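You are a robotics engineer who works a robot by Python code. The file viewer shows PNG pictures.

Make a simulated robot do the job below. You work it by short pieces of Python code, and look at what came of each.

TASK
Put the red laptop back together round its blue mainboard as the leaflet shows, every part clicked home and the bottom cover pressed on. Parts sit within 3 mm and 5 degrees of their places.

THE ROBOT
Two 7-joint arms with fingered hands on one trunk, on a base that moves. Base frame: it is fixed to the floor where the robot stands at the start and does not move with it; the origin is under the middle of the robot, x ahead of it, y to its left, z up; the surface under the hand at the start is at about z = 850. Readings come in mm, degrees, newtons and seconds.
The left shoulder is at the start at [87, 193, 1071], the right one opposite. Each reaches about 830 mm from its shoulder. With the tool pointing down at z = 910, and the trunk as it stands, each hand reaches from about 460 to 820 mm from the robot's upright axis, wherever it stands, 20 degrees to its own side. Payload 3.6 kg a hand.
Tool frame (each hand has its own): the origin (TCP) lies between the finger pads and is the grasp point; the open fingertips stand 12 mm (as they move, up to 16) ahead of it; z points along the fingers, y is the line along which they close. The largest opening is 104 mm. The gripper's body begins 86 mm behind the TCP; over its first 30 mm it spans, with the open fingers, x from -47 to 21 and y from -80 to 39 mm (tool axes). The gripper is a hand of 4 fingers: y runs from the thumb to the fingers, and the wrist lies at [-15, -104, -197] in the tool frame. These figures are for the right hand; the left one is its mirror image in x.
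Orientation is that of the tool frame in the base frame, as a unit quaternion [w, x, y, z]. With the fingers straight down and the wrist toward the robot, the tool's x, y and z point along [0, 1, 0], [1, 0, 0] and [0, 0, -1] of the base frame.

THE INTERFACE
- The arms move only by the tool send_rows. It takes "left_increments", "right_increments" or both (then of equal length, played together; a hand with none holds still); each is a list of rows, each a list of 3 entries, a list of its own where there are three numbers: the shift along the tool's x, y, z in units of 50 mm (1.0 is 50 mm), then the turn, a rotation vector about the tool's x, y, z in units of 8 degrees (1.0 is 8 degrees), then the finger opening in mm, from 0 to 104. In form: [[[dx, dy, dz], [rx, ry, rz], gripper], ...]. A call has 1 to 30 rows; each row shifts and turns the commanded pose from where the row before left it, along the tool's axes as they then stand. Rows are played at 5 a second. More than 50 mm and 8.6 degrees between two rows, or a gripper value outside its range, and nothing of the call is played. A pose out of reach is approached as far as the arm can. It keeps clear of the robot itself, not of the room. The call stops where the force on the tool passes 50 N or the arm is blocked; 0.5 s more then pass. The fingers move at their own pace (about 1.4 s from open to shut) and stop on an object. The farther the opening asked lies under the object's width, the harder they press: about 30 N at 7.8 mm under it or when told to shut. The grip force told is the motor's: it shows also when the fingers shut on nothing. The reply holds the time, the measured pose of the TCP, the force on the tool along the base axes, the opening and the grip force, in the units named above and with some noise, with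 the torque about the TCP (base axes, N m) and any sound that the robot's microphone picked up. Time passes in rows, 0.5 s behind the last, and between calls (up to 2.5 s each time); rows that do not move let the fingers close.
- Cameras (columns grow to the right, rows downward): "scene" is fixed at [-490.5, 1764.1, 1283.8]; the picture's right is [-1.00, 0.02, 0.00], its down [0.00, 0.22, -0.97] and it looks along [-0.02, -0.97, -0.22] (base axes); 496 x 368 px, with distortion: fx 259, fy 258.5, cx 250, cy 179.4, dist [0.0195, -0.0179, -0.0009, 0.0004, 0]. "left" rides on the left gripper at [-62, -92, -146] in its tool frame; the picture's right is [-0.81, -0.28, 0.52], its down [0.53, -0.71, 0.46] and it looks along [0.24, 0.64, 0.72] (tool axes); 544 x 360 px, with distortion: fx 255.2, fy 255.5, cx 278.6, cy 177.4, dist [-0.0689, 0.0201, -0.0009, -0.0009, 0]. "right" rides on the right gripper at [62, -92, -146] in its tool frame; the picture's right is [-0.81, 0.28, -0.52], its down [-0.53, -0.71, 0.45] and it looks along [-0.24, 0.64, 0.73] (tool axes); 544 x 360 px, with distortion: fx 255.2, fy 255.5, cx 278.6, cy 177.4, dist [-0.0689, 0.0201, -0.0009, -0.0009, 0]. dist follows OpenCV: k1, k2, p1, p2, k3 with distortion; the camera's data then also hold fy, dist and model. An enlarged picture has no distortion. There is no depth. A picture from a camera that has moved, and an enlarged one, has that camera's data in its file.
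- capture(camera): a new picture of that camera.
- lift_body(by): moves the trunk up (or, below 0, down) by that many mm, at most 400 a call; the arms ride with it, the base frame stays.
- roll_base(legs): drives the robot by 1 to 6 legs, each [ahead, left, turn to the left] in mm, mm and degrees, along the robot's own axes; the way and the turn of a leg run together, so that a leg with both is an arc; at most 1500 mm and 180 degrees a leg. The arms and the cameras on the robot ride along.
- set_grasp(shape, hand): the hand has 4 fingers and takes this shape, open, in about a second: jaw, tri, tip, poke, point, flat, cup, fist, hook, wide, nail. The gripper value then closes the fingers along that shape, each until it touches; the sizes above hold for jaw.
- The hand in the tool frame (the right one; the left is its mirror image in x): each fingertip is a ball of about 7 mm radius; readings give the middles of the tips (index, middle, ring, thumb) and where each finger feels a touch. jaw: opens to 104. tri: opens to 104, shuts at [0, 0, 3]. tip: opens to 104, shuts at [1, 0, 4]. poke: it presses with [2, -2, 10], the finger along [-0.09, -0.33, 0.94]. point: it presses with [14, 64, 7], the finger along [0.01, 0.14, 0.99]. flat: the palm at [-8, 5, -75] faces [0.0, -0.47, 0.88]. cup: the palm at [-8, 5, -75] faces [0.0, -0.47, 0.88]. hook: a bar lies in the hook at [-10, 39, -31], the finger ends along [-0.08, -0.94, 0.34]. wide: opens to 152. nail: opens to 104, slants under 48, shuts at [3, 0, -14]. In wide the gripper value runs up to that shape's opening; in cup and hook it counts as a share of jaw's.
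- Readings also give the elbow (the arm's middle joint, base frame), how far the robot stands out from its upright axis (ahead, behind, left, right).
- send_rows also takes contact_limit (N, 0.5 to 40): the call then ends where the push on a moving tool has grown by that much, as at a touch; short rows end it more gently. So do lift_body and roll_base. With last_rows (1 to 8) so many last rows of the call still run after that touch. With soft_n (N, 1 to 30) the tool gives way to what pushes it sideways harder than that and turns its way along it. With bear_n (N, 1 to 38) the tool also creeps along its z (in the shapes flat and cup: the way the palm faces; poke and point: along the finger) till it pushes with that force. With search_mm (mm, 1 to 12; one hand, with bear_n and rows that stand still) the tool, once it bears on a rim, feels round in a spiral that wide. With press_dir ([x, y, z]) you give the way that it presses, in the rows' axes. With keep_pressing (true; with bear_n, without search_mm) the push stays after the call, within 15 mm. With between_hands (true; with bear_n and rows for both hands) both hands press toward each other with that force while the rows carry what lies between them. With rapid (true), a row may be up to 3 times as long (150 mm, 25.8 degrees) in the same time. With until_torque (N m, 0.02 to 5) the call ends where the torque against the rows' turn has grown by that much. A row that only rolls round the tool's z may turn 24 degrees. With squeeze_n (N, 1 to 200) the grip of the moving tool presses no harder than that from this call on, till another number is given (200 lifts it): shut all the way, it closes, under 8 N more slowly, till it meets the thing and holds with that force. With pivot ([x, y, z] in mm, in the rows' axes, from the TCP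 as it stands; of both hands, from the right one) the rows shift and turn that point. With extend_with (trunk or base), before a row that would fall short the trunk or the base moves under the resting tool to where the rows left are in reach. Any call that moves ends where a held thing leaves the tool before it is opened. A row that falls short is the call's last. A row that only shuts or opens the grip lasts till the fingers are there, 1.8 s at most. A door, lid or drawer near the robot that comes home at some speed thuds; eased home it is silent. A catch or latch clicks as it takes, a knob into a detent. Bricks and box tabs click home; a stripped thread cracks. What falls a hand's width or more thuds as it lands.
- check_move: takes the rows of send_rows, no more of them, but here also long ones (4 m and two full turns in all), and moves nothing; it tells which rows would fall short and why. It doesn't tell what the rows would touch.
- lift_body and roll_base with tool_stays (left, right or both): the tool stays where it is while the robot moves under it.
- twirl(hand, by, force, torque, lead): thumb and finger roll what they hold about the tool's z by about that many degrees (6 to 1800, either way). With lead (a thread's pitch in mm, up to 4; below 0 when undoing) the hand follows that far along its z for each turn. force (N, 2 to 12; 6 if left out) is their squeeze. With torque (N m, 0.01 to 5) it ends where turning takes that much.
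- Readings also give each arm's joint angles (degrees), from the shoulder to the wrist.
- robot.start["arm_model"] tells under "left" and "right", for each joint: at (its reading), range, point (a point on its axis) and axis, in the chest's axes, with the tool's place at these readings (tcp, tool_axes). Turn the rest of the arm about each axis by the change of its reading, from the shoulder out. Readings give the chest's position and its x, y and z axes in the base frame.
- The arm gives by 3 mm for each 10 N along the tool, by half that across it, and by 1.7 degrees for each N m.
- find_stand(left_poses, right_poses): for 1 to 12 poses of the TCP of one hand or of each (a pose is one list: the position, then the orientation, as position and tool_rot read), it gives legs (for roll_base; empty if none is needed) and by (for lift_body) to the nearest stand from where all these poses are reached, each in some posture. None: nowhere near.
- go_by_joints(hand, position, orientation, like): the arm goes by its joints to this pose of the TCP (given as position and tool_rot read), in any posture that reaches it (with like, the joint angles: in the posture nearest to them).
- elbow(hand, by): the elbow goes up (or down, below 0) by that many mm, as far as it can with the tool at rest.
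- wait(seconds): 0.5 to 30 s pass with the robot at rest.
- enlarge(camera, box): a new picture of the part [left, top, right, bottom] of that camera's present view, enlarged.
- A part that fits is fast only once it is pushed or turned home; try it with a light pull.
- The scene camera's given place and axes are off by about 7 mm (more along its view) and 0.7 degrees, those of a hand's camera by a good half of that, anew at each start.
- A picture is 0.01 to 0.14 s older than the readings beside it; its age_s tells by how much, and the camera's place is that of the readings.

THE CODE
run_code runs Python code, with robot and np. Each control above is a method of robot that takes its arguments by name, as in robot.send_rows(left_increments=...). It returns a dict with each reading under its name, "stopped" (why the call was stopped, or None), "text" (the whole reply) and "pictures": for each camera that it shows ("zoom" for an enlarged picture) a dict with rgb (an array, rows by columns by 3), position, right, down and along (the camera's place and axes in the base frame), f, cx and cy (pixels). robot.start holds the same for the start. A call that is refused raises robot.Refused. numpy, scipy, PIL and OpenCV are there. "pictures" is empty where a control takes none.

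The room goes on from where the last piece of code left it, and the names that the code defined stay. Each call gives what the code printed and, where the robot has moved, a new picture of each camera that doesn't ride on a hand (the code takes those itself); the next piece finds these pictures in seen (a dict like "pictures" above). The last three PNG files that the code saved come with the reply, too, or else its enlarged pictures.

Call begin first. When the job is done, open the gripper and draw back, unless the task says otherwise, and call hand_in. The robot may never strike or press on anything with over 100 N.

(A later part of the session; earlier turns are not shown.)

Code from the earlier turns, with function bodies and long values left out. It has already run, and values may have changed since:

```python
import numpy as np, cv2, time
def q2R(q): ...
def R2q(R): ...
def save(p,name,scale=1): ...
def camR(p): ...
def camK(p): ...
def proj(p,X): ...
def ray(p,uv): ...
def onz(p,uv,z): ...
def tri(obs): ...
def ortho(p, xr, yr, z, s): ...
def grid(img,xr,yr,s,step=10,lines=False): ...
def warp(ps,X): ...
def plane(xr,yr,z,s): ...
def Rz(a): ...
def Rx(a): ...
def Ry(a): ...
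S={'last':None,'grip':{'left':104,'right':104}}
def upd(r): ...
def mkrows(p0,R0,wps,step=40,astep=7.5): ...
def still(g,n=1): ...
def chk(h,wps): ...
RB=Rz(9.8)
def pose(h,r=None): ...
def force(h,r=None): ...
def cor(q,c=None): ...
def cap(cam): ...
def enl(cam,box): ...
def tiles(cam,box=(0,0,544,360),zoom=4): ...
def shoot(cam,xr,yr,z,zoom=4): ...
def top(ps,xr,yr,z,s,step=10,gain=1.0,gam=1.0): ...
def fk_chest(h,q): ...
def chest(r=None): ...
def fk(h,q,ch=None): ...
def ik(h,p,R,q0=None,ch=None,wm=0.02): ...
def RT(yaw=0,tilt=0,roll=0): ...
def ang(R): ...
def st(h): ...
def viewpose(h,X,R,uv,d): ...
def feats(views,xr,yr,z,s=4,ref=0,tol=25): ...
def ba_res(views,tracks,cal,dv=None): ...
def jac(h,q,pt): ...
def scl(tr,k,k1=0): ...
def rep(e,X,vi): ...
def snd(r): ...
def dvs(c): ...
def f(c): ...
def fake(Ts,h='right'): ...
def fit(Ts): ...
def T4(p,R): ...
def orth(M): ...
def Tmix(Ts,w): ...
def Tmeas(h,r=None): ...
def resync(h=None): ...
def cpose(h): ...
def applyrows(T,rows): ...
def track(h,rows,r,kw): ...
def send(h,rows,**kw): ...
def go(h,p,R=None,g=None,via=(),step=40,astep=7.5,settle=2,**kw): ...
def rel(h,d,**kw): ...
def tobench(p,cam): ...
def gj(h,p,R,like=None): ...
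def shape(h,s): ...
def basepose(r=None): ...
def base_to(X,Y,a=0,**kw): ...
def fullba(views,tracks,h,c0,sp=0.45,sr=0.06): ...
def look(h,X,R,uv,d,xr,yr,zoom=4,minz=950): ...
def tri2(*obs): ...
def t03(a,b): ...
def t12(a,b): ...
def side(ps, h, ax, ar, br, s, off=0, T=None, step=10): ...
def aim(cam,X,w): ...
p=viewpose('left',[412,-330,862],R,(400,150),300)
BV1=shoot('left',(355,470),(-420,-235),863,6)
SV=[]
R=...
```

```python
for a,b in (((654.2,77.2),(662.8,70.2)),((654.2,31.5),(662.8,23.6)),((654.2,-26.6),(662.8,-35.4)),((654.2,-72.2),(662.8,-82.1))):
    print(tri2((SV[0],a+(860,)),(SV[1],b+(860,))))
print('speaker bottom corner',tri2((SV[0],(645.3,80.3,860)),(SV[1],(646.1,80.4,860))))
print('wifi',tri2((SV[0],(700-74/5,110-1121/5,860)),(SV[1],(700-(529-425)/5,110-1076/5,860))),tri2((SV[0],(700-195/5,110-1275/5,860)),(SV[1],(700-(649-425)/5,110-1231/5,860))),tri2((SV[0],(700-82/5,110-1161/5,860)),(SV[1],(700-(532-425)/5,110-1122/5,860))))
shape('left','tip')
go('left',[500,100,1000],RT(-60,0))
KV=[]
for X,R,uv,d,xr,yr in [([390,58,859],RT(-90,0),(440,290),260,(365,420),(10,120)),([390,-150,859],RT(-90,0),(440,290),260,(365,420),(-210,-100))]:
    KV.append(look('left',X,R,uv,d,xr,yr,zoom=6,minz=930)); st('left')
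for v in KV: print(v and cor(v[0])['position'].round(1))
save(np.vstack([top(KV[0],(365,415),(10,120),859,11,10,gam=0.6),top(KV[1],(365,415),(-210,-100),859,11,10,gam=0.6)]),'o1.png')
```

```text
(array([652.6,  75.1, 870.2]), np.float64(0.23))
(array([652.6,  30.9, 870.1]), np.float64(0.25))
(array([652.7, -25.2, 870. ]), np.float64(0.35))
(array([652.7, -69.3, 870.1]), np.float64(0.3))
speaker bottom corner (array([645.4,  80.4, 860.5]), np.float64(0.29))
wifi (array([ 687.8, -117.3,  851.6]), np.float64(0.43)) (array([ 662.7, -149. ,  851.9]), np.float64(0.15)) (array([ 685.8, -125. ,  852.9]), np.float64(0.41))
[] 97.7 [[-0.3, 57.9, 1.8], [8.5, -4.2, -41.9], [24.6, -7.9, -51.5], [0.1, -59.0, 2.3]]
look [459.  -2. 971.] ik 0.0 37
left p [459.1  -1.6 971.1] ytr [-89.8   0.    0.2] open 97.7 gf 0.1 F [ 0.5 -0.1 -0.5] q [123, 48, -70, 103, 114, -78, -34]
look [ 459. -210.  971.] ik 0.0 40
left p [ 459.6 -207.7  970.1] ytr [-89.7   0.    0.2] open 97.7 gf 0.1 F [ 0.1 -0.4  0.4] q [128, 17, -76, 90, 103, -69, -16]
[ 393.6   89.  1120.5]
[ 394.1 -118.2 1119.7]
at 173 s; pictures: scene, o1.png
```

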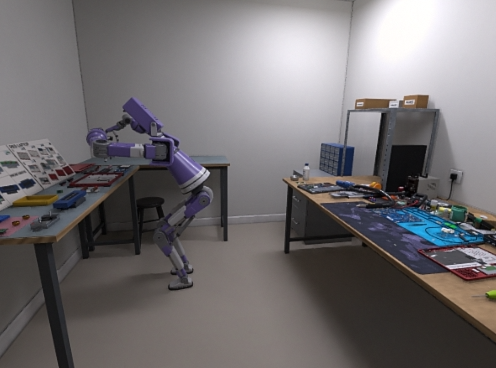

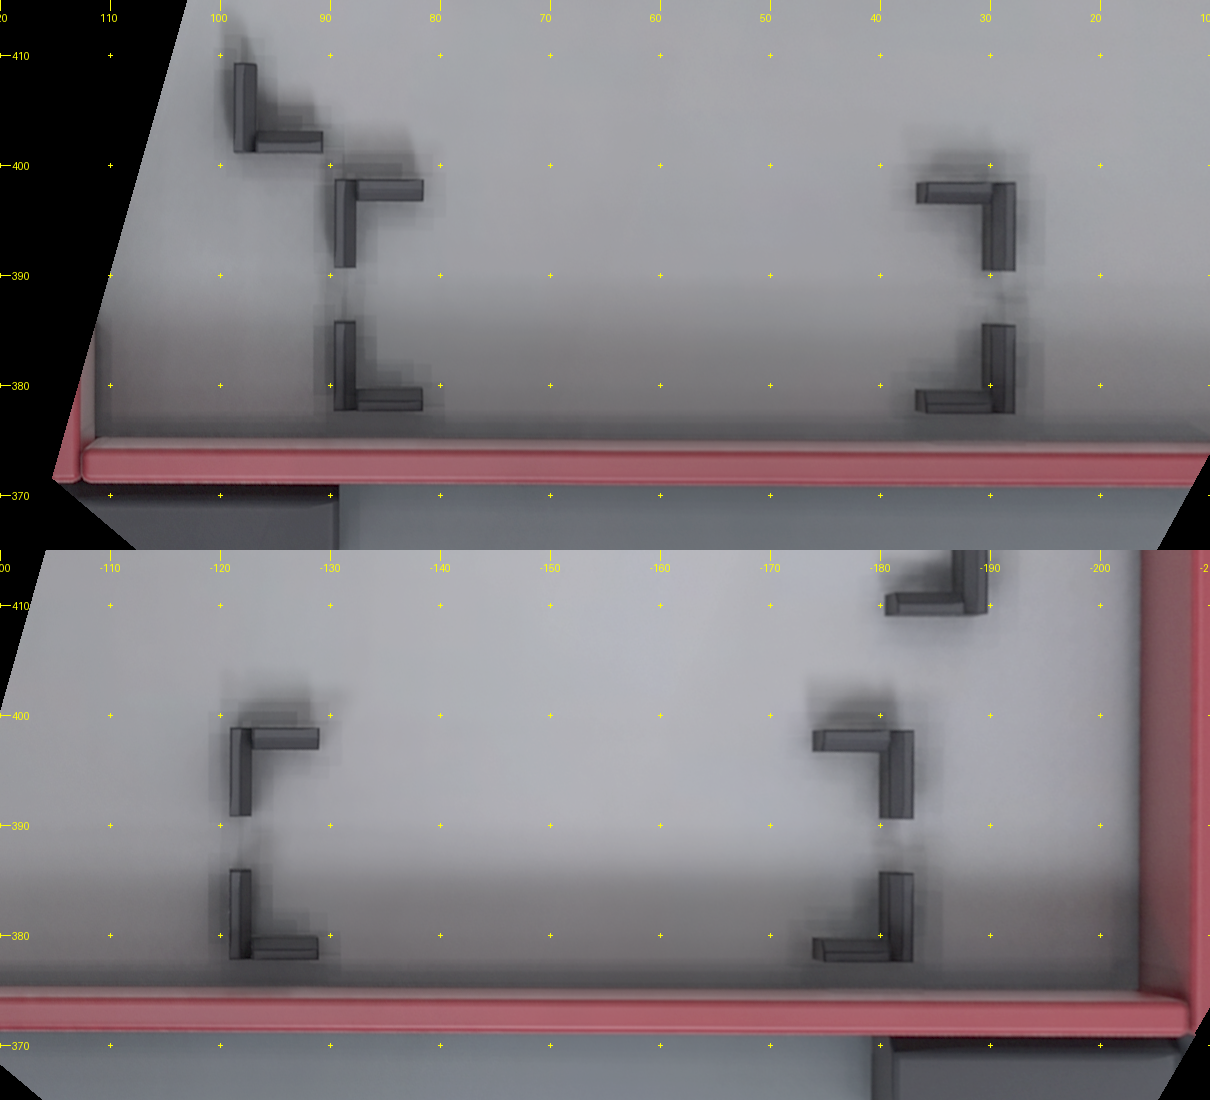

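```python
def mf(h,r=None):
    r=r or S['last']; return RB.T@np.array(r.get(h+'_mean force',r[h+'_ft_force']),float)
def steps(h,d,n,flim=3,g=None,verbose=True,F0=None):
    g=S['grip'][h] if g is None else g
    if F0 is None: F0=mf(h,send(h,still(g,4)))
    for i in range(n):
        p,R=cpose(h); r=send(h,mkrows(p,R,[(p+np.array(d,float),R,g)])+still(g,3))
        F=mf(h)-F0
        if verbose: print(' cmd',cpose(h)[0].round(1),'meas',pose(h)[0].round(1),'F',F.round(1),'op',r[h+'_opening'])
        if np.linalg.norm(F)>flim or r['stopped']: break
    return F
go('left',[445,-110,900],RT(-90,0),g=56); go('left',[445,-110,875]); st('left')
steps('left',[0,0,-1],10,flim=4)
print(S['last']['text'])
```

```text
left p [ 443.2 -109.1  875.7] ytr [-90.3  -0.1  -0.2] open 57.2 gf 0.1 F [-0.8 -0.3 -0.1] q [116, 36, -79, 106, 99, -64, -23]
 cmd [ 444.8 -109.9  874. ] meas [ 445.8 -111.   874.2] F [-0.1  0.1  0. ] op 57.2
 cmd [ 444.8 -109.9  873. ] meas [ 444.2 -110.3  871.8] F [0.2 0.1 0.2] op 57.2
 cmd [ 444.8 -109.9  872. ] meas [ 444.2 -110.3  871.9] F [-0.  -0.1 -0. ] op 57.2
  [left] left_touch: [[-2.8, 37.8, 11.4], -, -, -]
 cmd [ 444.8 -109.9  871. ] meas [ 445.2 -110.   871.2] F [ 0.1 -0.1  0.9] op 57.3
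  [left] left_touch: [[-2.4, 38.3, 12.9], -, -, -]
 cmd [ 444.8 -109.9  870. ] meas [ 444.9 -110.   871.1] F [-0.1  0.1  2.2] op 56.0
  [left] left_touch: [[-3.3, 37.8, 11.8], -, -, [-4.8, -39.7, 12.2]]
 cmd [ 444.8 -109.9  869. ] meas [ 445.1 -110.1  871. ] F [ 0.5 -0.1  4.9] op 56.9
time: 183.4
left_position: [457.3, -32.7, 871.0]
left_tool_rot: [0.0, 0.996, 0.085, -0.003]
left_ft_force: [0.3, 0.4, 4.4]
left_mean force: [0.4, -0.06, 4.99]
left_moment: [-0.04, 0.02, 0.04]
left_opening: 56.9
left_finger_force: 0.1
left_shape: tip
left_fingertips: [[0.5, 35.3, 4.0], [8.5, -3.9, -46.9], [24.6, -7.4, -54.7], [0.5, -36.1, 2.7]]
left_touch: [[-3.3, 37.8, 11.8], -, -, [-4.8, -39.7, 12.2]]
left_joint angles: [115.8, 35.4, -78.9, 106.2, 98.7, -63.3, -22.8]
left_elbow: [286.5, 307.5, 1034.1]
right_position: [585.5, -374.8, 1078.3]
right_tool_rot: [0.057, 0.639, 0.764, 0.069]
right_ft_force: [-0.2, 0.1, -0.2]
right_mean force: [-0.34, -0.16, 0.27]
right_moment: [0.0, 0.04, -0.04]
right_opening: 96.9
right_finger_force: 0.1
right_shape: jaw
right_fingertips: [[5.9, 58.3, 2.8], [-11.0, 58.6, 4.4], [-27.9, 58.3, -0.5], [0.2, -60.5, 1.3]]
right_joint angles: [151.2, 78.4, -84.8, 105.7, 82.2, -76.6, 27.8]
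right_elbow: [246.2, -555.6, 1108.7]
left joints allow a turn about the tool's z of: [160.0, -210.0]
trunk travel left (down, up): [-295.0, 241.0]
robot x, y, heading: [-2.0, -98.7, 9.9]
stands out: [605.0, 285.0, 416.0, 556.0]
chest position: [64.9, -88.4, 1077.4]
chest axes: [[0.8124, 0.142, -0.5655], [-0.1722, 0.9851, 0.0], [0.557, 0.0974, 0.8248]]
at 183 s; pictures: scene
```

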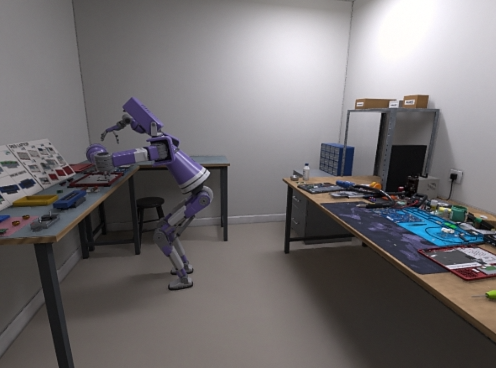

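```python
rel('left',[0,0,50])
print(ik('left',np.array([652.6,53,875]),RT(-90))[1:], ik('left',np.array([388,59,875]),RT(-90))[1:])
go('left',[652.6,53.0,915],RT(-90),g=68,settle=3); st('left')
go('left',[652.6,53.0,880],step=15,settle=3); st('left')
v=shoot('left',(620,690),(0,110),870,5)
save(top(v,(620,690),(0,110),870,10,10,gam=0.7),'o1.png'); save(cap('left'),'l.png',2)
```

```text
[left] stopped in row 3 (left hand): the held thing left the tool; the commanded pose is now the measured one
(np.float64(1.6826013896548304), np.float64(9.279569174857611)) (np.float64(0.0004038363659362151), np.float64(22.470107364305363))
  [left] left hand out of reach, approached as far as the arm can: row 7 (row 7: the arm is stretched; short by 5.0 mm and 0.0 degrees)
  ! off command by [-4.6 -3.1  0.6]
left p [648.2  49.6 916.2] ytr [-89.8   0.1  -0.1] open 64.8 gf 0.0 F [-0.4 -0.6 -0.2] q [127, 10, -68, 9, 105, -96, -87]
  [left] left hand out of reach, approached as far as the arm can: row 3 (row 3: the arm is stretched; short by 12.0 mm and 0.0 degrees)
  ! off command by [-3.3  0.2 10.1]
left p [649.7  53.2 889.9] ytr [-89.8  -0.1  -0.1] open 64.8 gf 0.0 F [ 0.3 -0.5 -0.4] q [126, 8, -80, 5, 117, -94, -91]
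at 192 s; pictures: scene, o1.png, l.png
```

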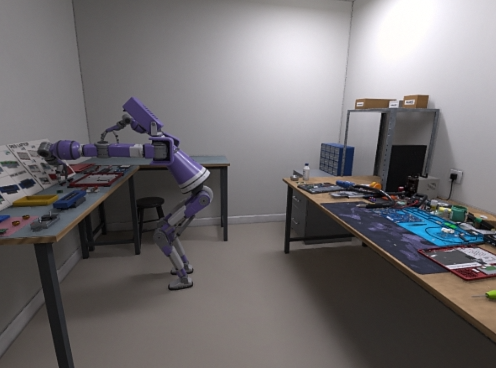

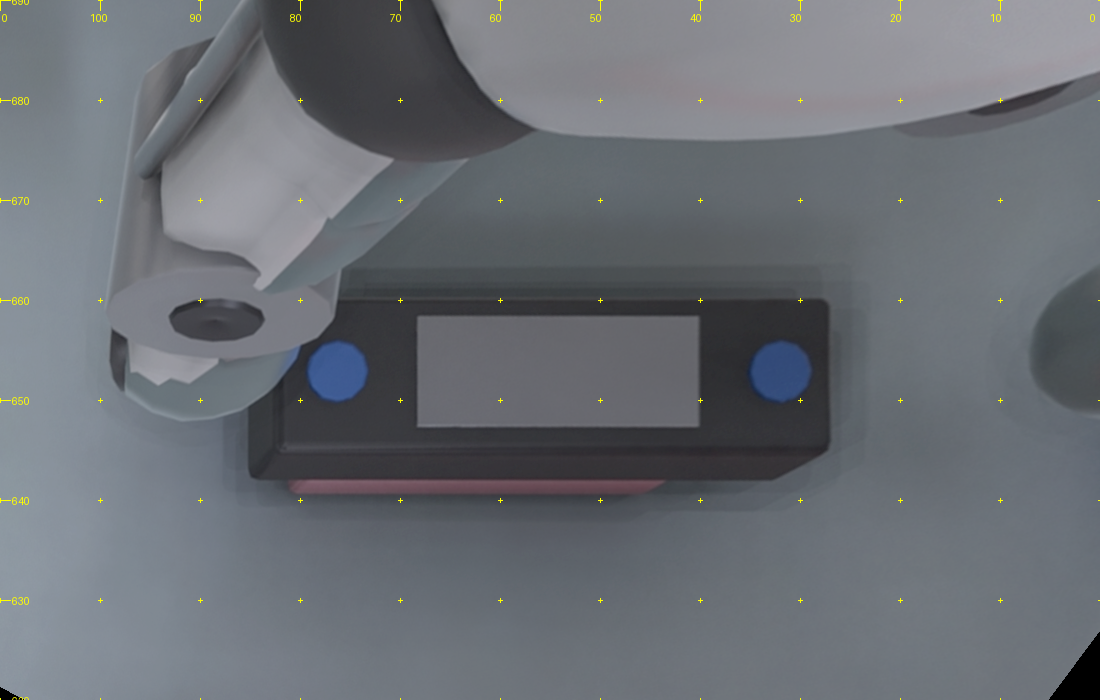

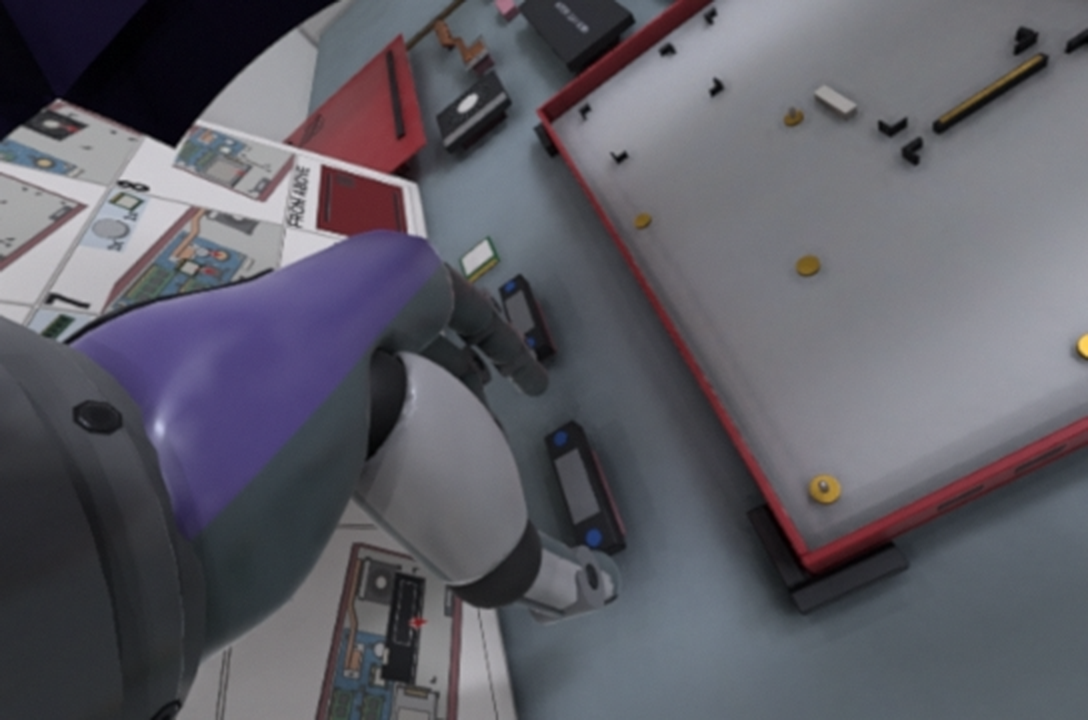

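```python
class Stop(Exception): pass
def go(h,p,R=None,g=None,via=(),step=40,astep=7.5,settle=2,ok=False,**kw):
    p0,R0=cpose(h); R=R0 if R is None else R; g=S['grip'][h] if g is None else g
    wps=[(v[0],v[1],g) for v in via]+[(p,R,g)]
    r=send(h,mkrows(p0,R0,wps,step,astep)+still(g,settle),**kw)
    if not ok and (r['stopped'] or 'out of reach' in r['text']): st(h); raise Stop(r['stopped'])
    return r
go('left',[570,53,950])
base_to(38,-110); st('left'); st('right')
print(ik('left',np.array([652.6,53,875]),RT(-90)), ik('left',np.array([388,59,875]),RT(-90)), ik('left',np.array([652.6,-47,875]),RT(-90)), ik('left',np.array([388,-151,875]),RT(-90)),sep='\n')
```

```text
[left] left hand out of reach, approached as far as the arm can: row 1 (row 1: joint 4 at its end (1 is at the shoulder); short by 30.0 mm and 0.0 degrees)
  ! off command by [ 77.2   1.  -55.8]
left p [647.4  54.3 894.1] ytr [-89.9  -0.   -0.1] open 64.8 gf 0.0 F [-0.1 -0.2  0.4] q [126, 6, -80, 1, 117, -95, -93]
Traceback (most recent call last):
  File "code38", line 9, in <module>
    go('left',[570,53,950])
    ~~^^^^^^^^^^^^^^^^^^^^^
  File "code38", line 7, in go
    if not ok and (r['stopped'] or 'out of reach' in r['text']): st(h); raise Stop(r['stopped'])
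                                                                        ^^^^^^^^^^^^^^^^^^^^^^^^
Stop: None
at 195 s; pictures: scene
```

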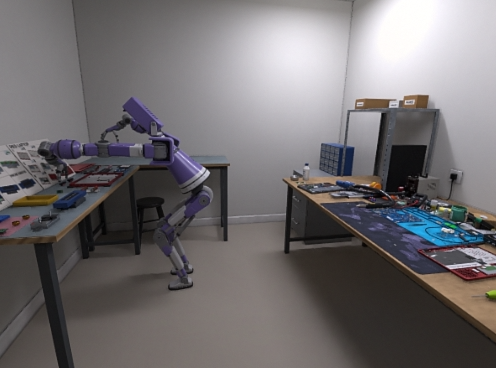

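```python
def chk(h,wps):
    p0,R0=cpose(h); rows=mkrows(p0,R0,[(p,R,S['grip'][h]) for p,R in wps],step=40,astep=7.5)
    return robot.check_move(**{h+'_increments':rows[:30]})['text']
p,R=cpose('left')
for d in ([0,0,30],[-20,0,0],[-5,0,10],[0,20,10],[0,-20,10]):
    print(d,chk('left',[(p+d,R)]).split('\n')[:2])
```

```text
[0, 0, 30] ['every row is in reach', 'left fingertips at the last pose, as now bent (base frame): [[636.0, 122.0, 919.0], [637.0, 168.0, 970.0], [652.0, 174.0, 979.0], [623.0, 203.0, 921.0]]']
[-20, 0, 0] ['left hand would fall short: row 1 (row 1: joint 4 at its end (1 is at the shoulder); short by 20.0 mm and 0.0 degrees; another posture of the arm reaches the last pose; with extend_with the robot looks for a place from which the rows are in reach)', 'left fingertips at the last pose, as now bent (base frame): [[616.0, 119.0, 889.0], [617.0, 165.0, 940.0], [633.0, 170.0, 949.0], [603.0, 200.0, 891.0]]']
[-5, 0, 10] ['left hand would fall short: row 1 (row 1: joint 4 at its end (1 is at the shoulder); short by 7.0 mm and 0.0 degrees; another posture of the arm reaches the last pose; with extend_with the robot looks for a place from which the rows are in reach)', 'left fingertips at the last pose, as now bent (base frame): [[631.0, 121.0, 899.0], [632.0, 167.0, 950.0], [647.0, 173.0, 959.0], [618.0, 202.0, 901.0]]']
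[0, 20, 10] ['every row is in reach', 'left fingertips at the last pose, as now bent (base frame): [[632.0, 142.0, 899.0], [634.0, 188.0, 950.0], [649.0, 193.0, 959.0], [619.0, 223.0, 901.0]]']
[0, -20, 10] ['every row is in reach', 'left fingertips at the last pose, as now bent (base frame): [[639.0, 102.0, 899.0], [640.0, 148.0, 950.0], [656.0, 154.0, 959.0], [626.0, 183.0, 901.0]]']
at 197 s; pictures: scene
```

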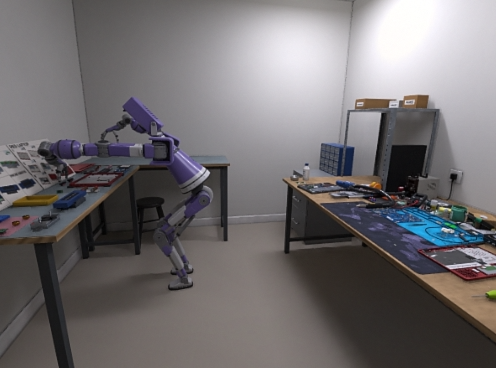

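```python
rel('left',[0,0,70],ok=True); st('left')
if pose('left')[0][2]>945:
    q,e,m=ik('left',np.array([560,53,990]),RT(-90),[123,48,-70,103,114,-78,-34]); print(q,e,m)
    gj('left',[560,53,990],RT(-90),q)
```

```text
[left] left hand out of reach, approached as far as the arm can: row 2 (row 2: the arm is stretched; short by 23.0 mm and 0.0 degrees)
  ! off command by [ -2.   -0.7 -23.7]
left p [645.5  53.6 940.5] ytr [-89.9  -0.1  -0.2] open 64.8 gf 0.2 F [-0.4 -1.   0.5] q [130, 8, -79, 4, 116, -98, -89]
at 200 s; pictures: scene
```

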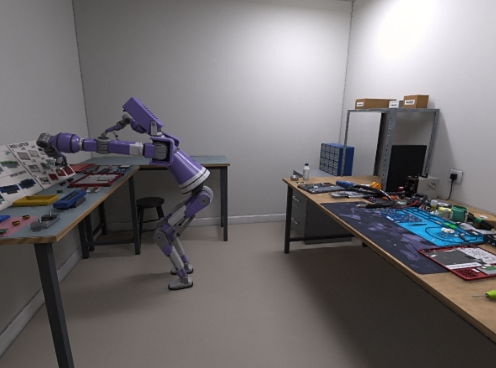

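```python
q0=np.array(S['last']['left_joint angles']); q,e,m=ik('left',np.array([560,53,990]),RT(-90),[123,30,-75,80,114,-78,-44]); print(q,e,m)
path=[fk('left',q0+(q-q0)*t)[0] for t in np.linspace(0,1,9)]; print(np.round(path))
if min(p[2] for p in path)>925 and max(p[0] for p in path)<690: gj('left',[560,53,990],RT(-90),q)
```

```text
[127.63861846  38.67892143 -72.08838609  69.05087578 116.61143703 -89.16668615 -54.84496925] 4.953694677521966e-05 25.833313845206234
[[644.  52. 940.]
 [643.  52. 946.]
 [640.  52. 953.]
 [634.  52. 959.]
 [624.  52. 966.]
 [612.  52. 973.]
 [598.  52. 979.]
 [580.  53. 985.]
 [560.  53. 990.]]
[]
left p [560.   52.3 990.1] ytr [-90.   -0.   -0.1] open 64.8 gf 0.0 F [ 0.3 -0.4  0.1] q [129, 39, -75, 69, 118, -88, -56]
at 205 s; pictures: scene
```

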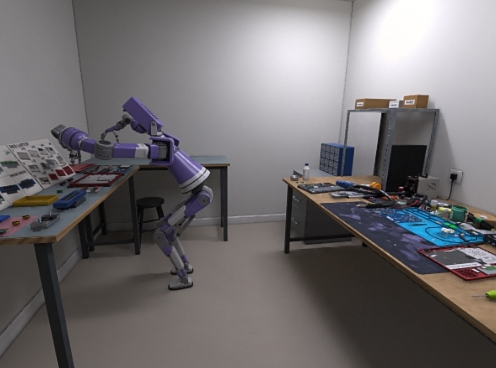

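```python
def go(h,p,R=None,g=None,via=(),step=40,astep=7.5,settle=2,ok=False,guard=True,**kw):
    p0,R0=cpose(h); R=R0 if R is None else R; g=S['grip'][h] if g is None else g
    if guard and (np.linalg.norm(np.array(p)-p0)>12 or np.linalg.norm(R-R0)>0.1):
        q=None
        for pp,RR in list(via)+[(p,R)]:
            q,e,m=ik(h,np.array(pp,float),RR,q)
            if e>1 or q[3]<28: raise Stop('guard %s %.1f %s'%(np.round(pp),e,q.round()))
    wps=[(v[0],v[1],g) for v in via]+[(p,R,g)]
    r=send(h,mkrows(p0,R0,wps,step,astep)+still(g,settle),**kw)
    if not ok and (r['stopped'] or 'out of reach' in r['text']): st(h); raise Stop(r['stopped'])
    return r
base_to(40,-120); st('left'); st('right')
for p in ([652.6,53,875],[388,59,875],[652.6,-47,875],[388,-151,875]): print(ik('left',np.array(p),RT(-90)))
```

```text
[] (array([  37.76321125, -122.71837628]), 0.29999999999999893)
left p [619.9  30.5 989. ] ytr [-90.2  -0.    0. ] open 64.8 gf 0.0 F [-0.4 -0.4 -1.1] q [129, 39, -75, 69, 118, -88, -56]
right p [ 572.9 -490.5 1078. ] ytr [ 0.4 10.3  0.1] open 96.9 gf 0.1 F [ 0.2  0.6 -0.8] q [151, 79, -85, 106, 82, -76, 28]
(array([118.30768408,  36.76536928, -77.1498119 ,  59.45095028, 115.57570393, -81.69018581, -69.29168356]), np.float64(4.3875878611898333e-05), np.float64(33.309814188491885))
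(array([117.33923157,  80.20041258, -82.18526081, 133.0398737 , 114.03510341, -62.77359574, -43.02530254]), np.float64(0.0021384477913714596), np.float64(10.960126295790957))
(array([118.89283534,  27.76492936, -78.75232709,  62.39547865, 112.90961813, -75.1624238 , -59.02347012]), np.float64(2.1549215963780885e-05), np.float64(39.83757619718189))
(array([111.06247339,  36.86879808, -75.78090929, 130.96888398,  84.44649159, -64.55948135,   2.4414091 ]), np.float64(0.00200362503127867), np.float64(13.031116017393742))
at 208 s; pictures: scene
```

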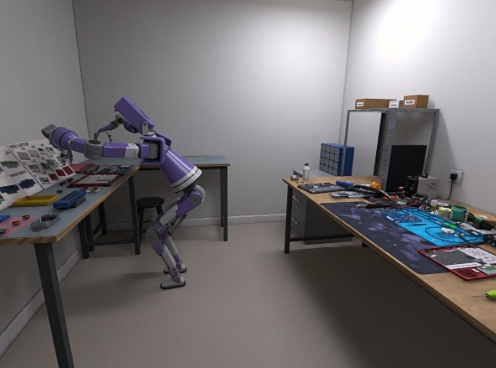

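```python
def blobs(v,xr,yr,z,fn,amin=10,amax=1e9,s=8):
    im=top(v,xr,yr,z,s,0).astype(float); m=fn(im[...,0],im[...,1],im[...,2]).astype(np.uint8)
    m=cv2.morphologyEx(m,cv2.MORPH_OPEN,np.ones((3,3),np.uint8))
    n,lab,stt,cen=cv2.connectedComponentsWithStats(m)
    return [(np.array([xr[1]-cen[i][1]/s,yr[1]-cen[i][0]/s,z]).round(2),round(stt[i,4]/s/s,1)) for i in range(1,n) if amin<stt[i,4]/s/s<amax]
BLUE=lambda r,g,b:(b>1.6*r)&(b>g*1.25)&(b>55)
go('left',[652.7,53.5,915],RT(-90),g=68,settle=3); st('left')
v=shoot('left',(635,670),(15,90),870,5); print(blobs(v,(635,670),(15,90),870,BLUE),cor(v[0])['position'])
go('left',[652.7,53.5,875],step=15,settle=3); st('left'); print(S['last']['left_fingertips'])
v2=shoot('left',(620,690),(0,110),870,5); print(blobs(v2,(635,670),(15,90),870,BLUE),cor(v2[0])['position'])
save(top(v2,(620,690),(0,110),870,10,10,gam=0.7),'o1.png')
```

```text
left p [651.6  52.  915.9] ytr [-90.2  -0.    0. ] open 64.8 gf 0.1 F [ 0.1  0.3 -0.2] q [122, 36, -74, 59, 115, -86, -67]
[(array([653.28,  75.62, 870.  ]), np.float64(31.6)), (array([653.28,  31.29, 870.  ]), np.float64(30.9))] [ 587.26071225  143.57837425 1065.40930284]
left p [651.2  54.  874.9] ytr [-90.2   0.    0.1] open 64.8 gf 0.0 F [0.5 0.3 0.7] q [118, 37, -77, 60, 116, -82, -69]
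[[0.0, 41.0, 4.0], [8.5, -3.9, -46.9], [25.4, -6.6, -55.6], [-0.2, -41.0, 2.2]]
[(array([652.68,  76.01, 870.  ]), np.float64(29.7)), (array([652.61,  31.79, 870.  ]), np.float64(28.6))] [ 587.21322148  144.94017518 1023.99339871]
at 213 s; pictures: scene, o1.png
```

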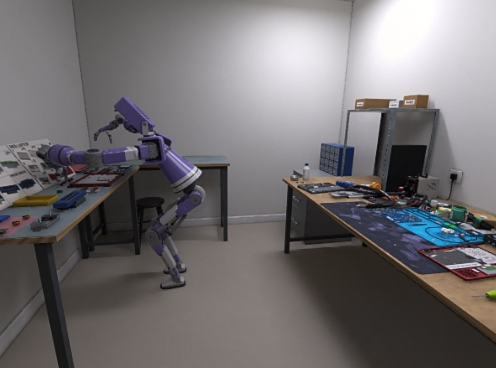

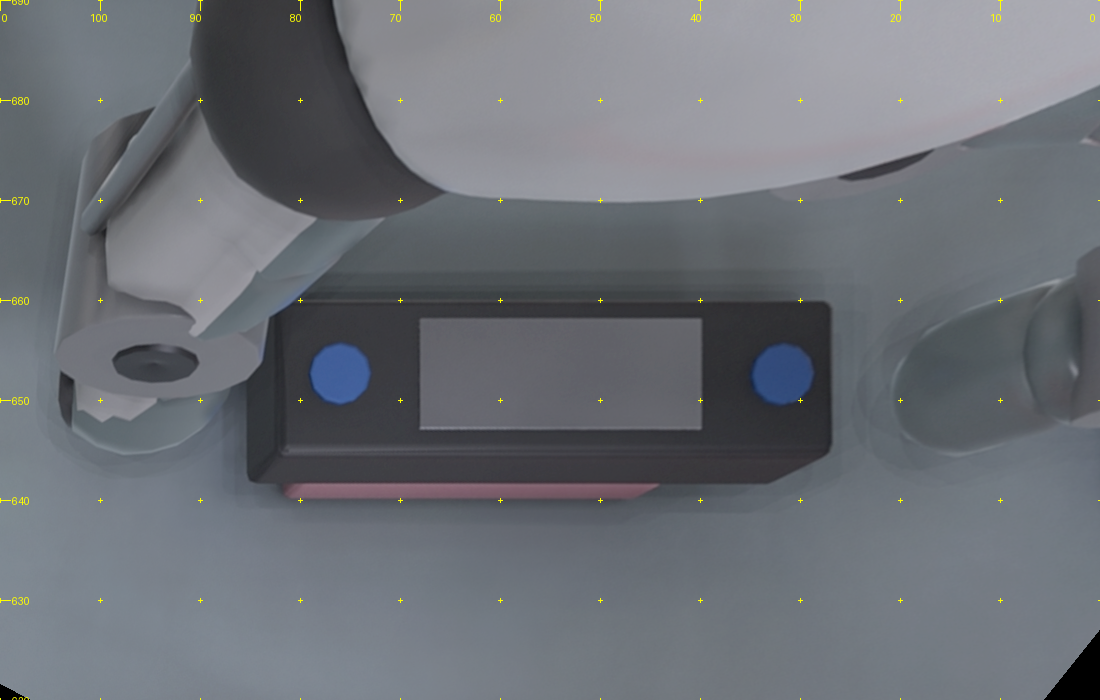

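```python
r=send('left',still(60,2)); r=send('left',still(40,5),squeeze_n=10); st('left'); print(r['left_fingertips'])
go('left',cpose('left')[0]+[0,0,12],step=4,settle=3); st('left'); print(mf('left'))
zt=cpose('left')[0][2]-5
v=shoot('left',(620,690),(0,110),zt,5); print(blobs(v,(635,670),(15,90),zt,BLUE))
save(top(v,(620,690),(0,110),zt,10,10,gam=0.7),'o1.png')
```

```text
[left] left_touch: [[-0.5, 27.2, 7.6], -, -, [-0.1, -29.1, 7.6]]
left p [651.   52.8 876.7] ytr [-90.   -0.   -0.1] open 48.4 gf 5.2 F [0.2 0.8 3. ] q [119, 37, -77, 60, 116, -82, -69]
[[-0.2, 30.5, 4.0], [7.4, -4.4, -54.1], [24.9, -5.2, -61.9], [-0.8, -33.7, 2.6]]
  [left] stopped in row 5 (left hand): the held thing left the tool; the commanded pose is now the measured one
left p [653.2  54.3 886.8] ytr [-90.2  -0.    0. ] open 38.6 gf 0.2 F [ 0.4 -0.3  0.2] q [120, 37, -77, 59, 116, -83, -69]
Traceback (most recent call last):
  File "code44", line 3, in <module>
    go('left',cpose('left')[0]+[0,0,12],step=4,settle=3); st('left'); print(mf('left'))
    ~~^^^^^^^^^^^^^^^^^^^^^^^^^^^^^^^^^^^^^^^^^^^^^^^^^^
  File "code42", line 11, in go
    if not ok and (r['stopped'] or 'out of reach' in r['text']): st(h); raise Stop(r['stopped'])
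                                                                        ^^^^^^^^^^^^^^^^^^^^^^^^
Stop: stopped in row 5 (left hand): the held thing left the tool; the commanded pose is now the measured one
at 219 s; pictures: scene
```

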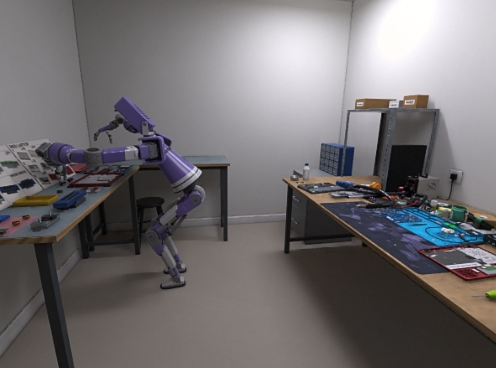

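```python
send('left',still(68,3))
v=shoot('left',(620,690),(0,110),870,5); print(blobs(v,(635,670),(15,90),870,BLUE))
save(top(v,(620,690),(0,110),870,10,10,gam=0.7),'o1.png')
```

```text
[(array([655.12,  76.81, 870.  ]), np.float64(30.2)), (array([653.99,  32.51, 870.  ]), np.float64(29.4))]
at 223 s; pictures: scene, o1.png
```

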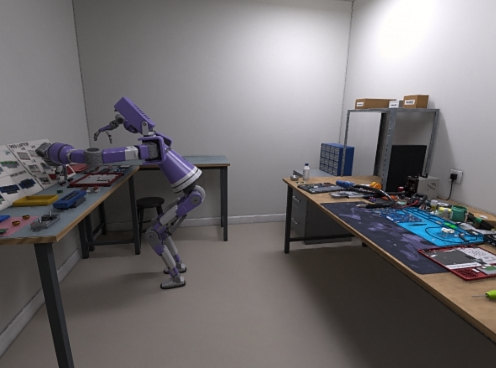

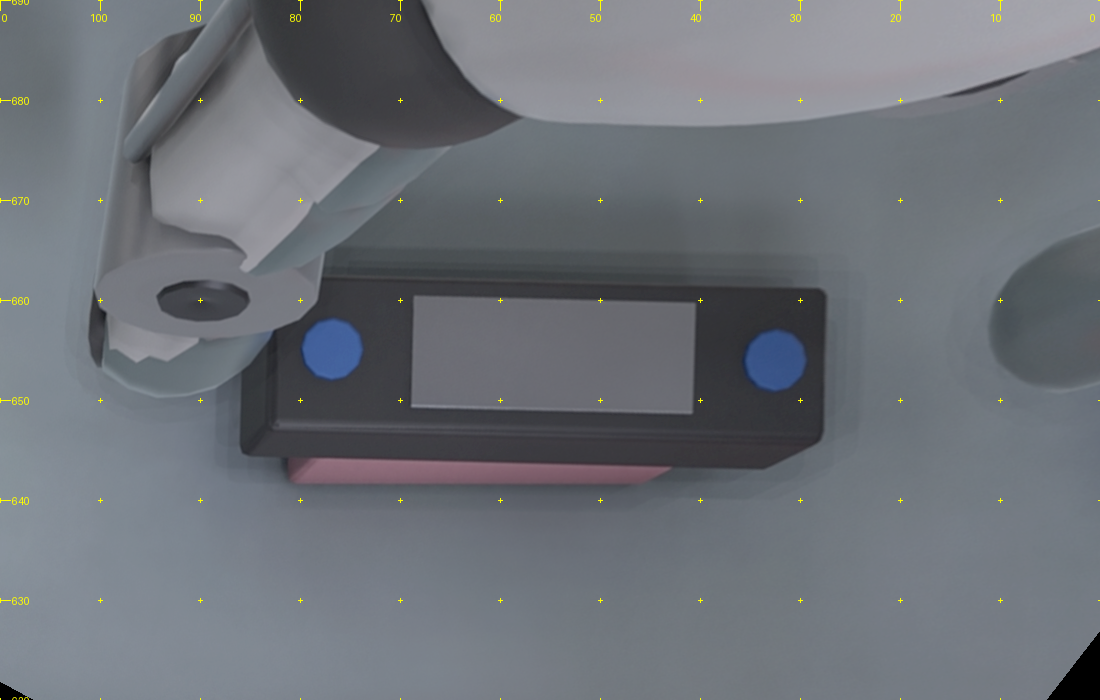

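```python
go('left',[654.0,54.3,871],RT(-91.2),step=8,settle=3); st('left')
r=send('left',still(60,2)); r=send('left',still(47,5),squeeze_n=10); st('left'); print(r['left_fingertips'])
go('left',cpose('left')[0]+[0,0,12],step=4,settle=3); st('left'); print(mf('left'))
zt=cpose('left')[0][2]-2
v=shoot('left',(620,690),(0,110),zt,5); print(blobs(v,(635,670),(15,90),zt,BLUE))
save(top(v,(620,690),(0,110),zt,10,10,gam=0.7),'o1.png')
```

```text
left p [651.5  55.3 870.9] ytr [-91.1  -0.   -0.1] open 67.1 gf 0.1 F [-0.1  0.1  0.2] q [118, 36, -76, 58, 115, -83, -71]
  [left] left_touch: [[-0.2, 26.9, 3.9], -, -, [-0.1, -29.2, 2.9]]
left p [651.5  55.2 871. ] ytr [-91.1  -0.   -0.1] open 50.1 gf 10.2 F [ 0.6 -0.4 -0.6] q [118, 36, -76, 58, 115, -83, -71]
[[-0.1, 31.3, 4.1], [9.0, -3.0, -57.7], [24.2, -5.2, -64.8], [0.2, -33.9, 3.2]]
  [left] left_touch: [[0.4, 26.6, 4.3], -, -, [0.2, -29.2, 2.6]]
left p [652.5  53.9 882.9] ytr [-91.2  -0.    0. ] open 50.1 gf 9.9 F [-0.4 -0.  -0.6] q [119, 36, -76, 58, 115, -84, -70]
[ 0.36119673 -0.08268567 -0.19      ]
[(array([655.23,  76.14, 880.89]), np.float64(26.3)), (array([654.27,  31.85, 880.89]), np.float64(28.7))]
at 231 s; pictures: scene, o1.png
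```

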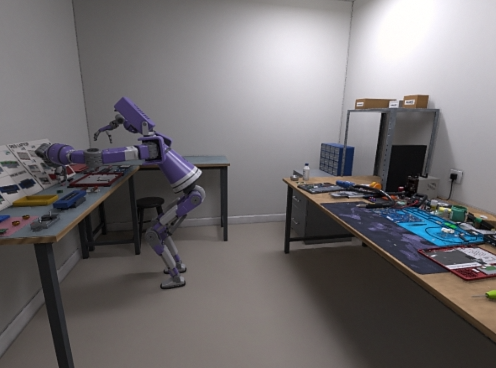

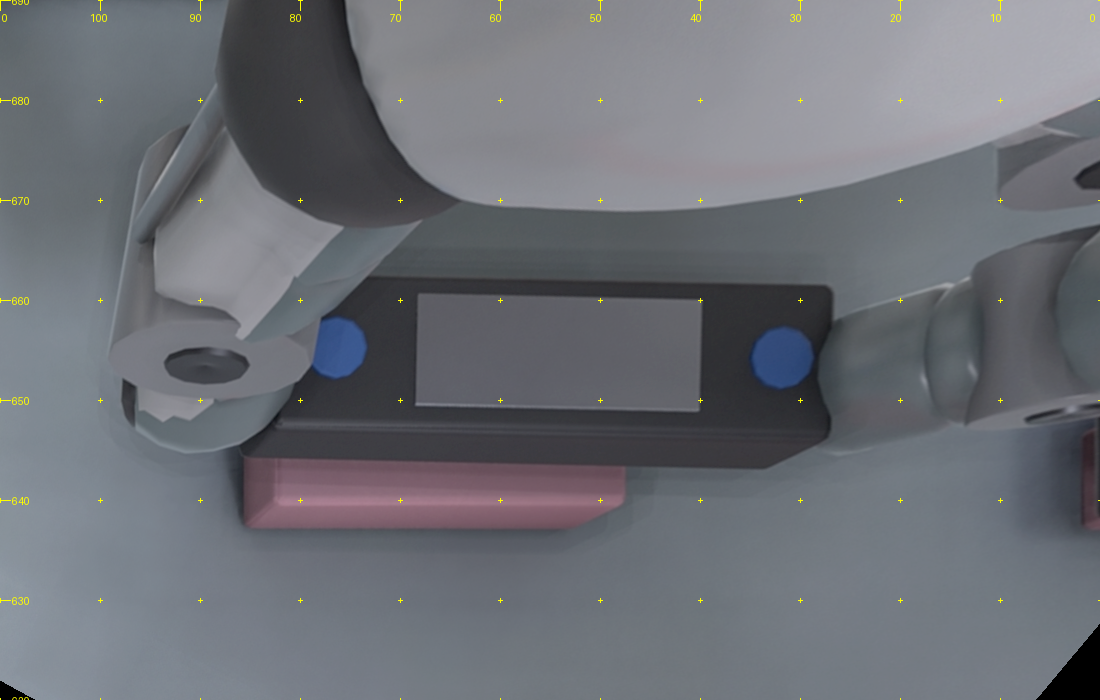

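```python
rel('left',[0,0,40],step=20)
go('left',[387.4,59.3,920],RT(-90.2),step=30)
go('left',[387.4,59.3,880],step=15,settle=3); st('left')
zt=cpose('left')[0][2]-2
v=shoot('left',(360,420),(10,110),870,6); print(blobs(v,(370,410),(15,100),zt,BLUE), cor(v[0])['position'])
save(np.vstack([top(v,(360,420),(10,110),zt-9,11,10,gam=0.6),top(v,(360,420),(10,110),859.3,11,10,gam=0.6)]),'o1.png')
```

```text
[left] left_touch: [[0.0, 26.7, 4.2], -, -, [0.4, -29.2, 3.3]]
  [left] left_touch: [[0.7, 27.9, 4.7], -, -, [0.6, -28.2, 2.9]]
  [left] left_touch: [[-0.4, 27.5, 3.8], -, -, [0.1, -28.6, 3.2]]
left p [387.4  59.2 879.5] ytr [-90.5  -0.    0. ] open 49.0 gf 8.2 F [-0.1 -0.3 -0.2] q [109, 80, -72, 133, 114, -65, -43]
[(array([389.3 ,  80.62, 877.94]), np.float64(25.0)), (array([388.4 ,  37.24, 877.94]), np.float64(29.2))] [ 323.41261465  150.57195521 1029.39599893]
at 239 s; pictures: scene, o1.png
```

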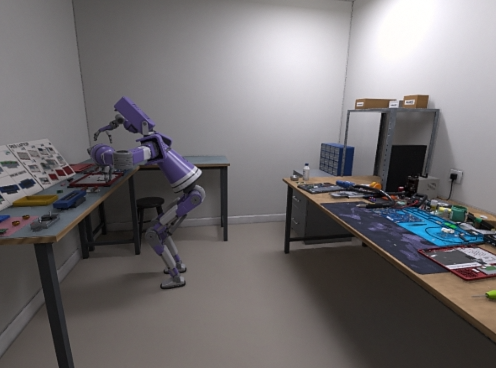

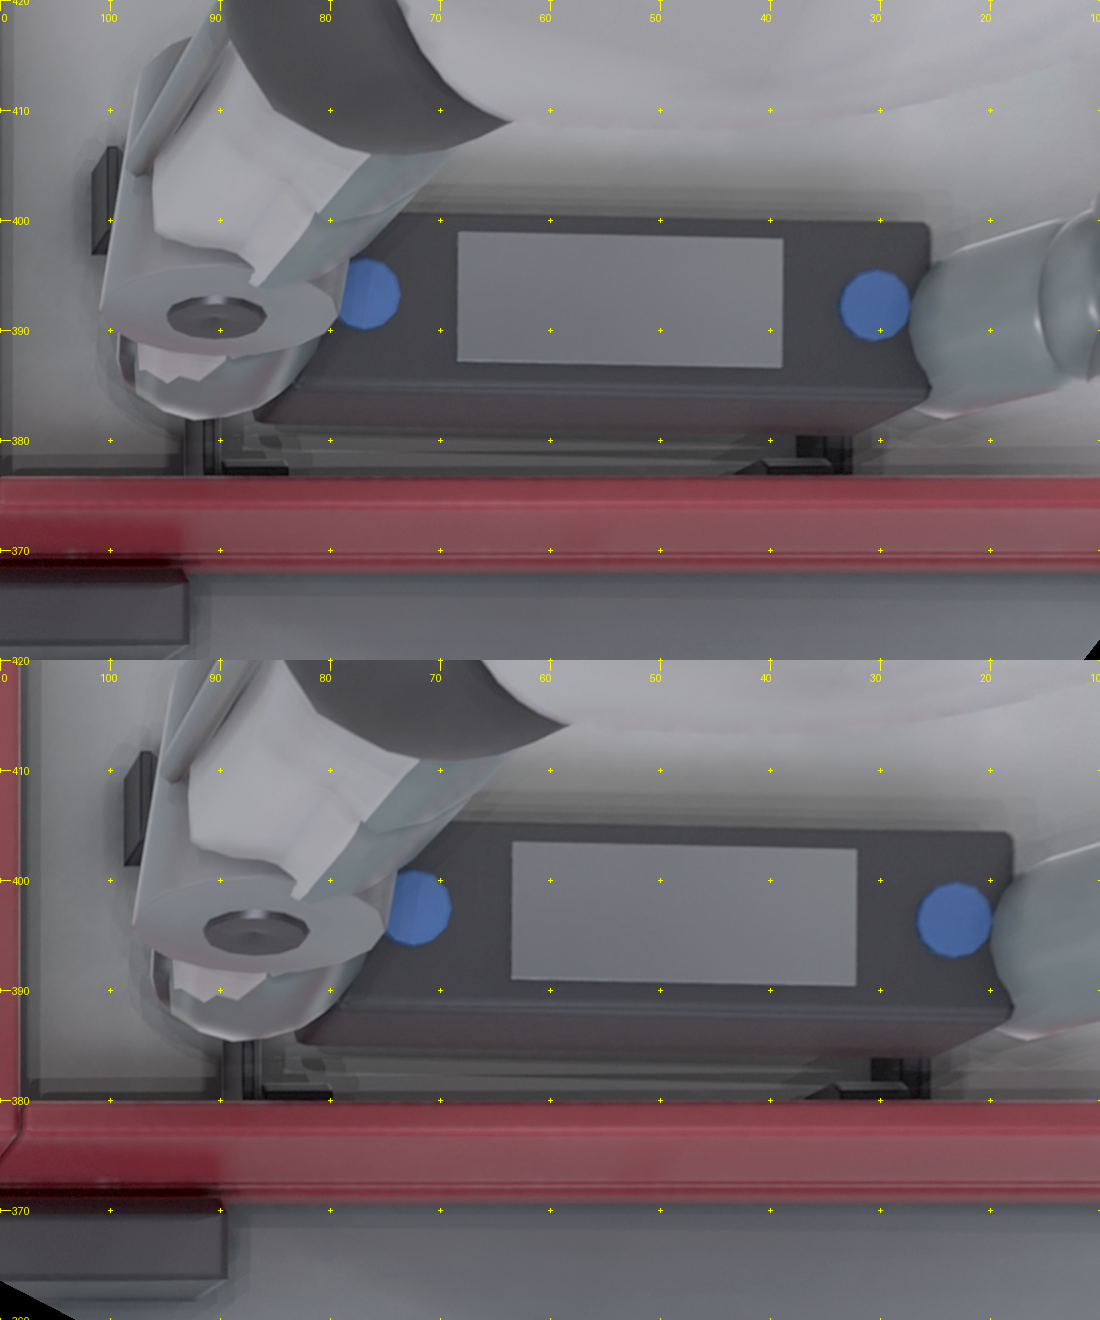

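```python
go('left',[387.1,59.3,877],RT(-89.3),step=3)
steps('left',[0,0,-1],8,flim=3.5)
zt=pose('left')[0][2]-2
v=shoot('left',(360,420),(10,110),870,6)
save(top(v,(360,420),(10,110),864.5,11,10,gam=0.6),'o1.png')
```

```text
[left] left_touch: [[0.0, 27.8, 3.3], -, -, [0.0, -28.2, 2.7]]
  [left] left_touch: [[-0.4, 28.1, 4.1], -, -, [0.2, -28.2, 2.7]]
  [left] left_touch: [[0.2, 27.7, 3.6], -, -, [0.5, -27.7, 3.0]]
 cmd [387.3  59.1 876.2] meas [388.1  58.1 877.3] F [ 0.2  0.1 -0.1] op 49.0
  [left] left_touch: [[1.0, 28.1, 4.2], -, -, [-1.3, -28.3, 2.7]]
 cmd [387.3  59.1 875.2] meas [387.7  58.1 875.6] F [-0.1 -0.2 -0.3] op 48.7
  [left] left_touch: [[0.0, 27.7, 3.8], -, -, [-0.4, -28.4, 3.5]]
 cmd [387.3  59.1 874.2] meas [387.4  58.7 874.4] F [-0.3 -0.3  0.3] op 49.3
  [left] left_touch: [[0.4, 27.7, 4.0], -, -, [-1.0, -28.4, 2.7]]
 cmd [387.3  59.1 873.2] meas [387.6  59.8 873.9] F [-0.2 -0.2  0.9] op 49.4
  [left] left_touch: [[0.5, 28.1, 3.5], -, -, [0.1, -27.8, 3.2]]
 cmd [387.3  59.1 872.2] meas [387.5  59.7 873.6] F [-0.  -0.5  1.4] op 49.4
  [left] left_touch: [[0.0, 28.4, 4.5], -, -, [0.5, -29.3, 2.4]]
 cmd [387.3  59.1 871.2] meas [387.7  57.7 871.1] F [ 0.  -0.8  1.6] op 49.0
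  [left] left_touch: [[-0.4, 27.2, 5.1], -, -, [2.0, -29.8, 3.5]]
 cmd [387.3  59.1 870.2] meas [387.7  57.7 871. ] F [ 0.1 -0.3  2.7] op 49.2
  [left] left_touch: [[-0.6, 27.5, 5.9], -, -, [-0.3, -29.4, 4.3]]
 cmd [387.3  59.1 869.2] meas [387.8  57.5 870.6] F [ 0.2 -0.3  4.5] op 49.2
at 250 s; pictures: scene, o1.png
```

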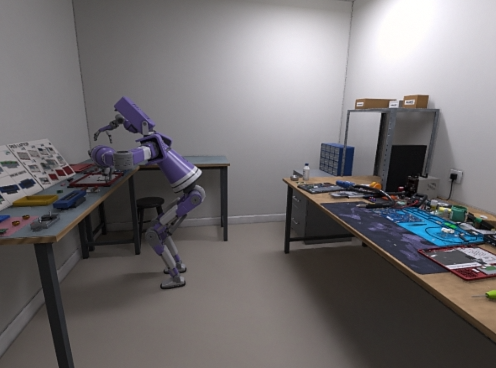

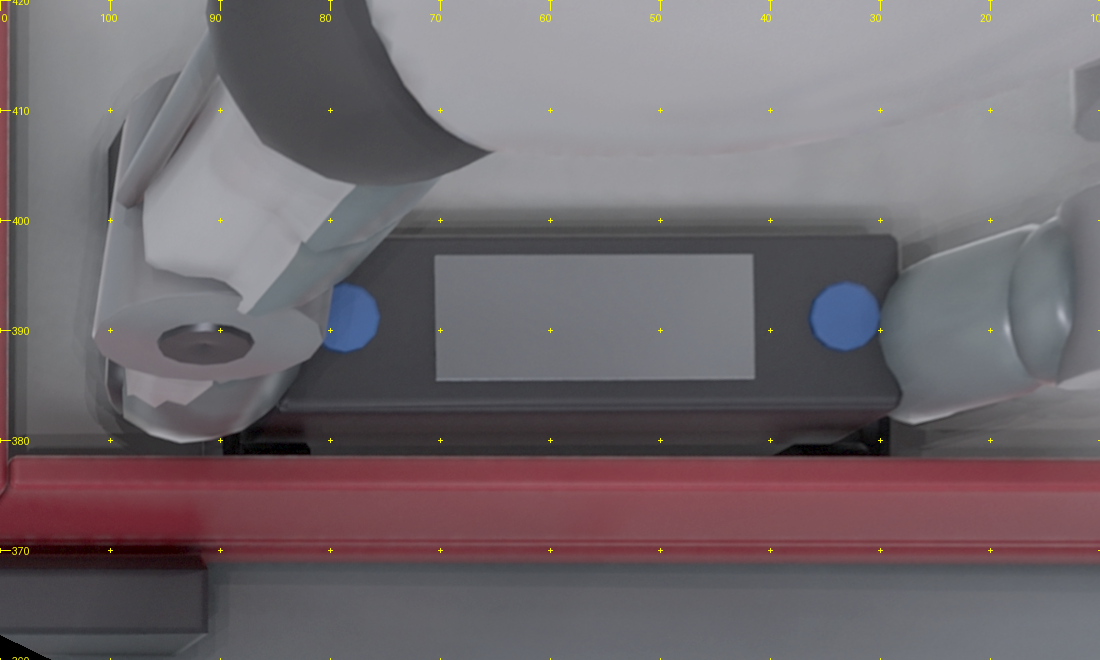

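```python
rel('left',[0,0,1.5],ok=True); send('left',still(66,4)); rel('left',[0,0,30],step=10,ok=True)
shape('left','poke')
go('left',[459,-2,971],RT(-90),settle=3)
v=shoot('left',(365,415),(10,120),860,6); print(blobs(v,(370,410),(15,100),868.3,BLUE),cor(v[0])['position'])
save(top(v,(365,415),(10,120),864.5,11,10,gam=0.6),'o1.png')
```

```text
[left] left_touch: [[0.3, 28.8, 5.3], -, -, [0.0, -28.2, 4.8]]
[] 0.1 [[-1.9, 4.5, 3.3], [8.5, -3.0, -44.0], [25.2, -7.1, -49.8], [-10.9, -0.8, -38.8]]
[(array([388.94,  81.88, 868.3 ]), np.float64(28.8)), (array([388.8 ,  37.66, 868.3 ]), np.float64(29.5))] [ 393.78817478   88.93839522 1120.54302881]
at 260 s; pictures: scene, o1.png
```

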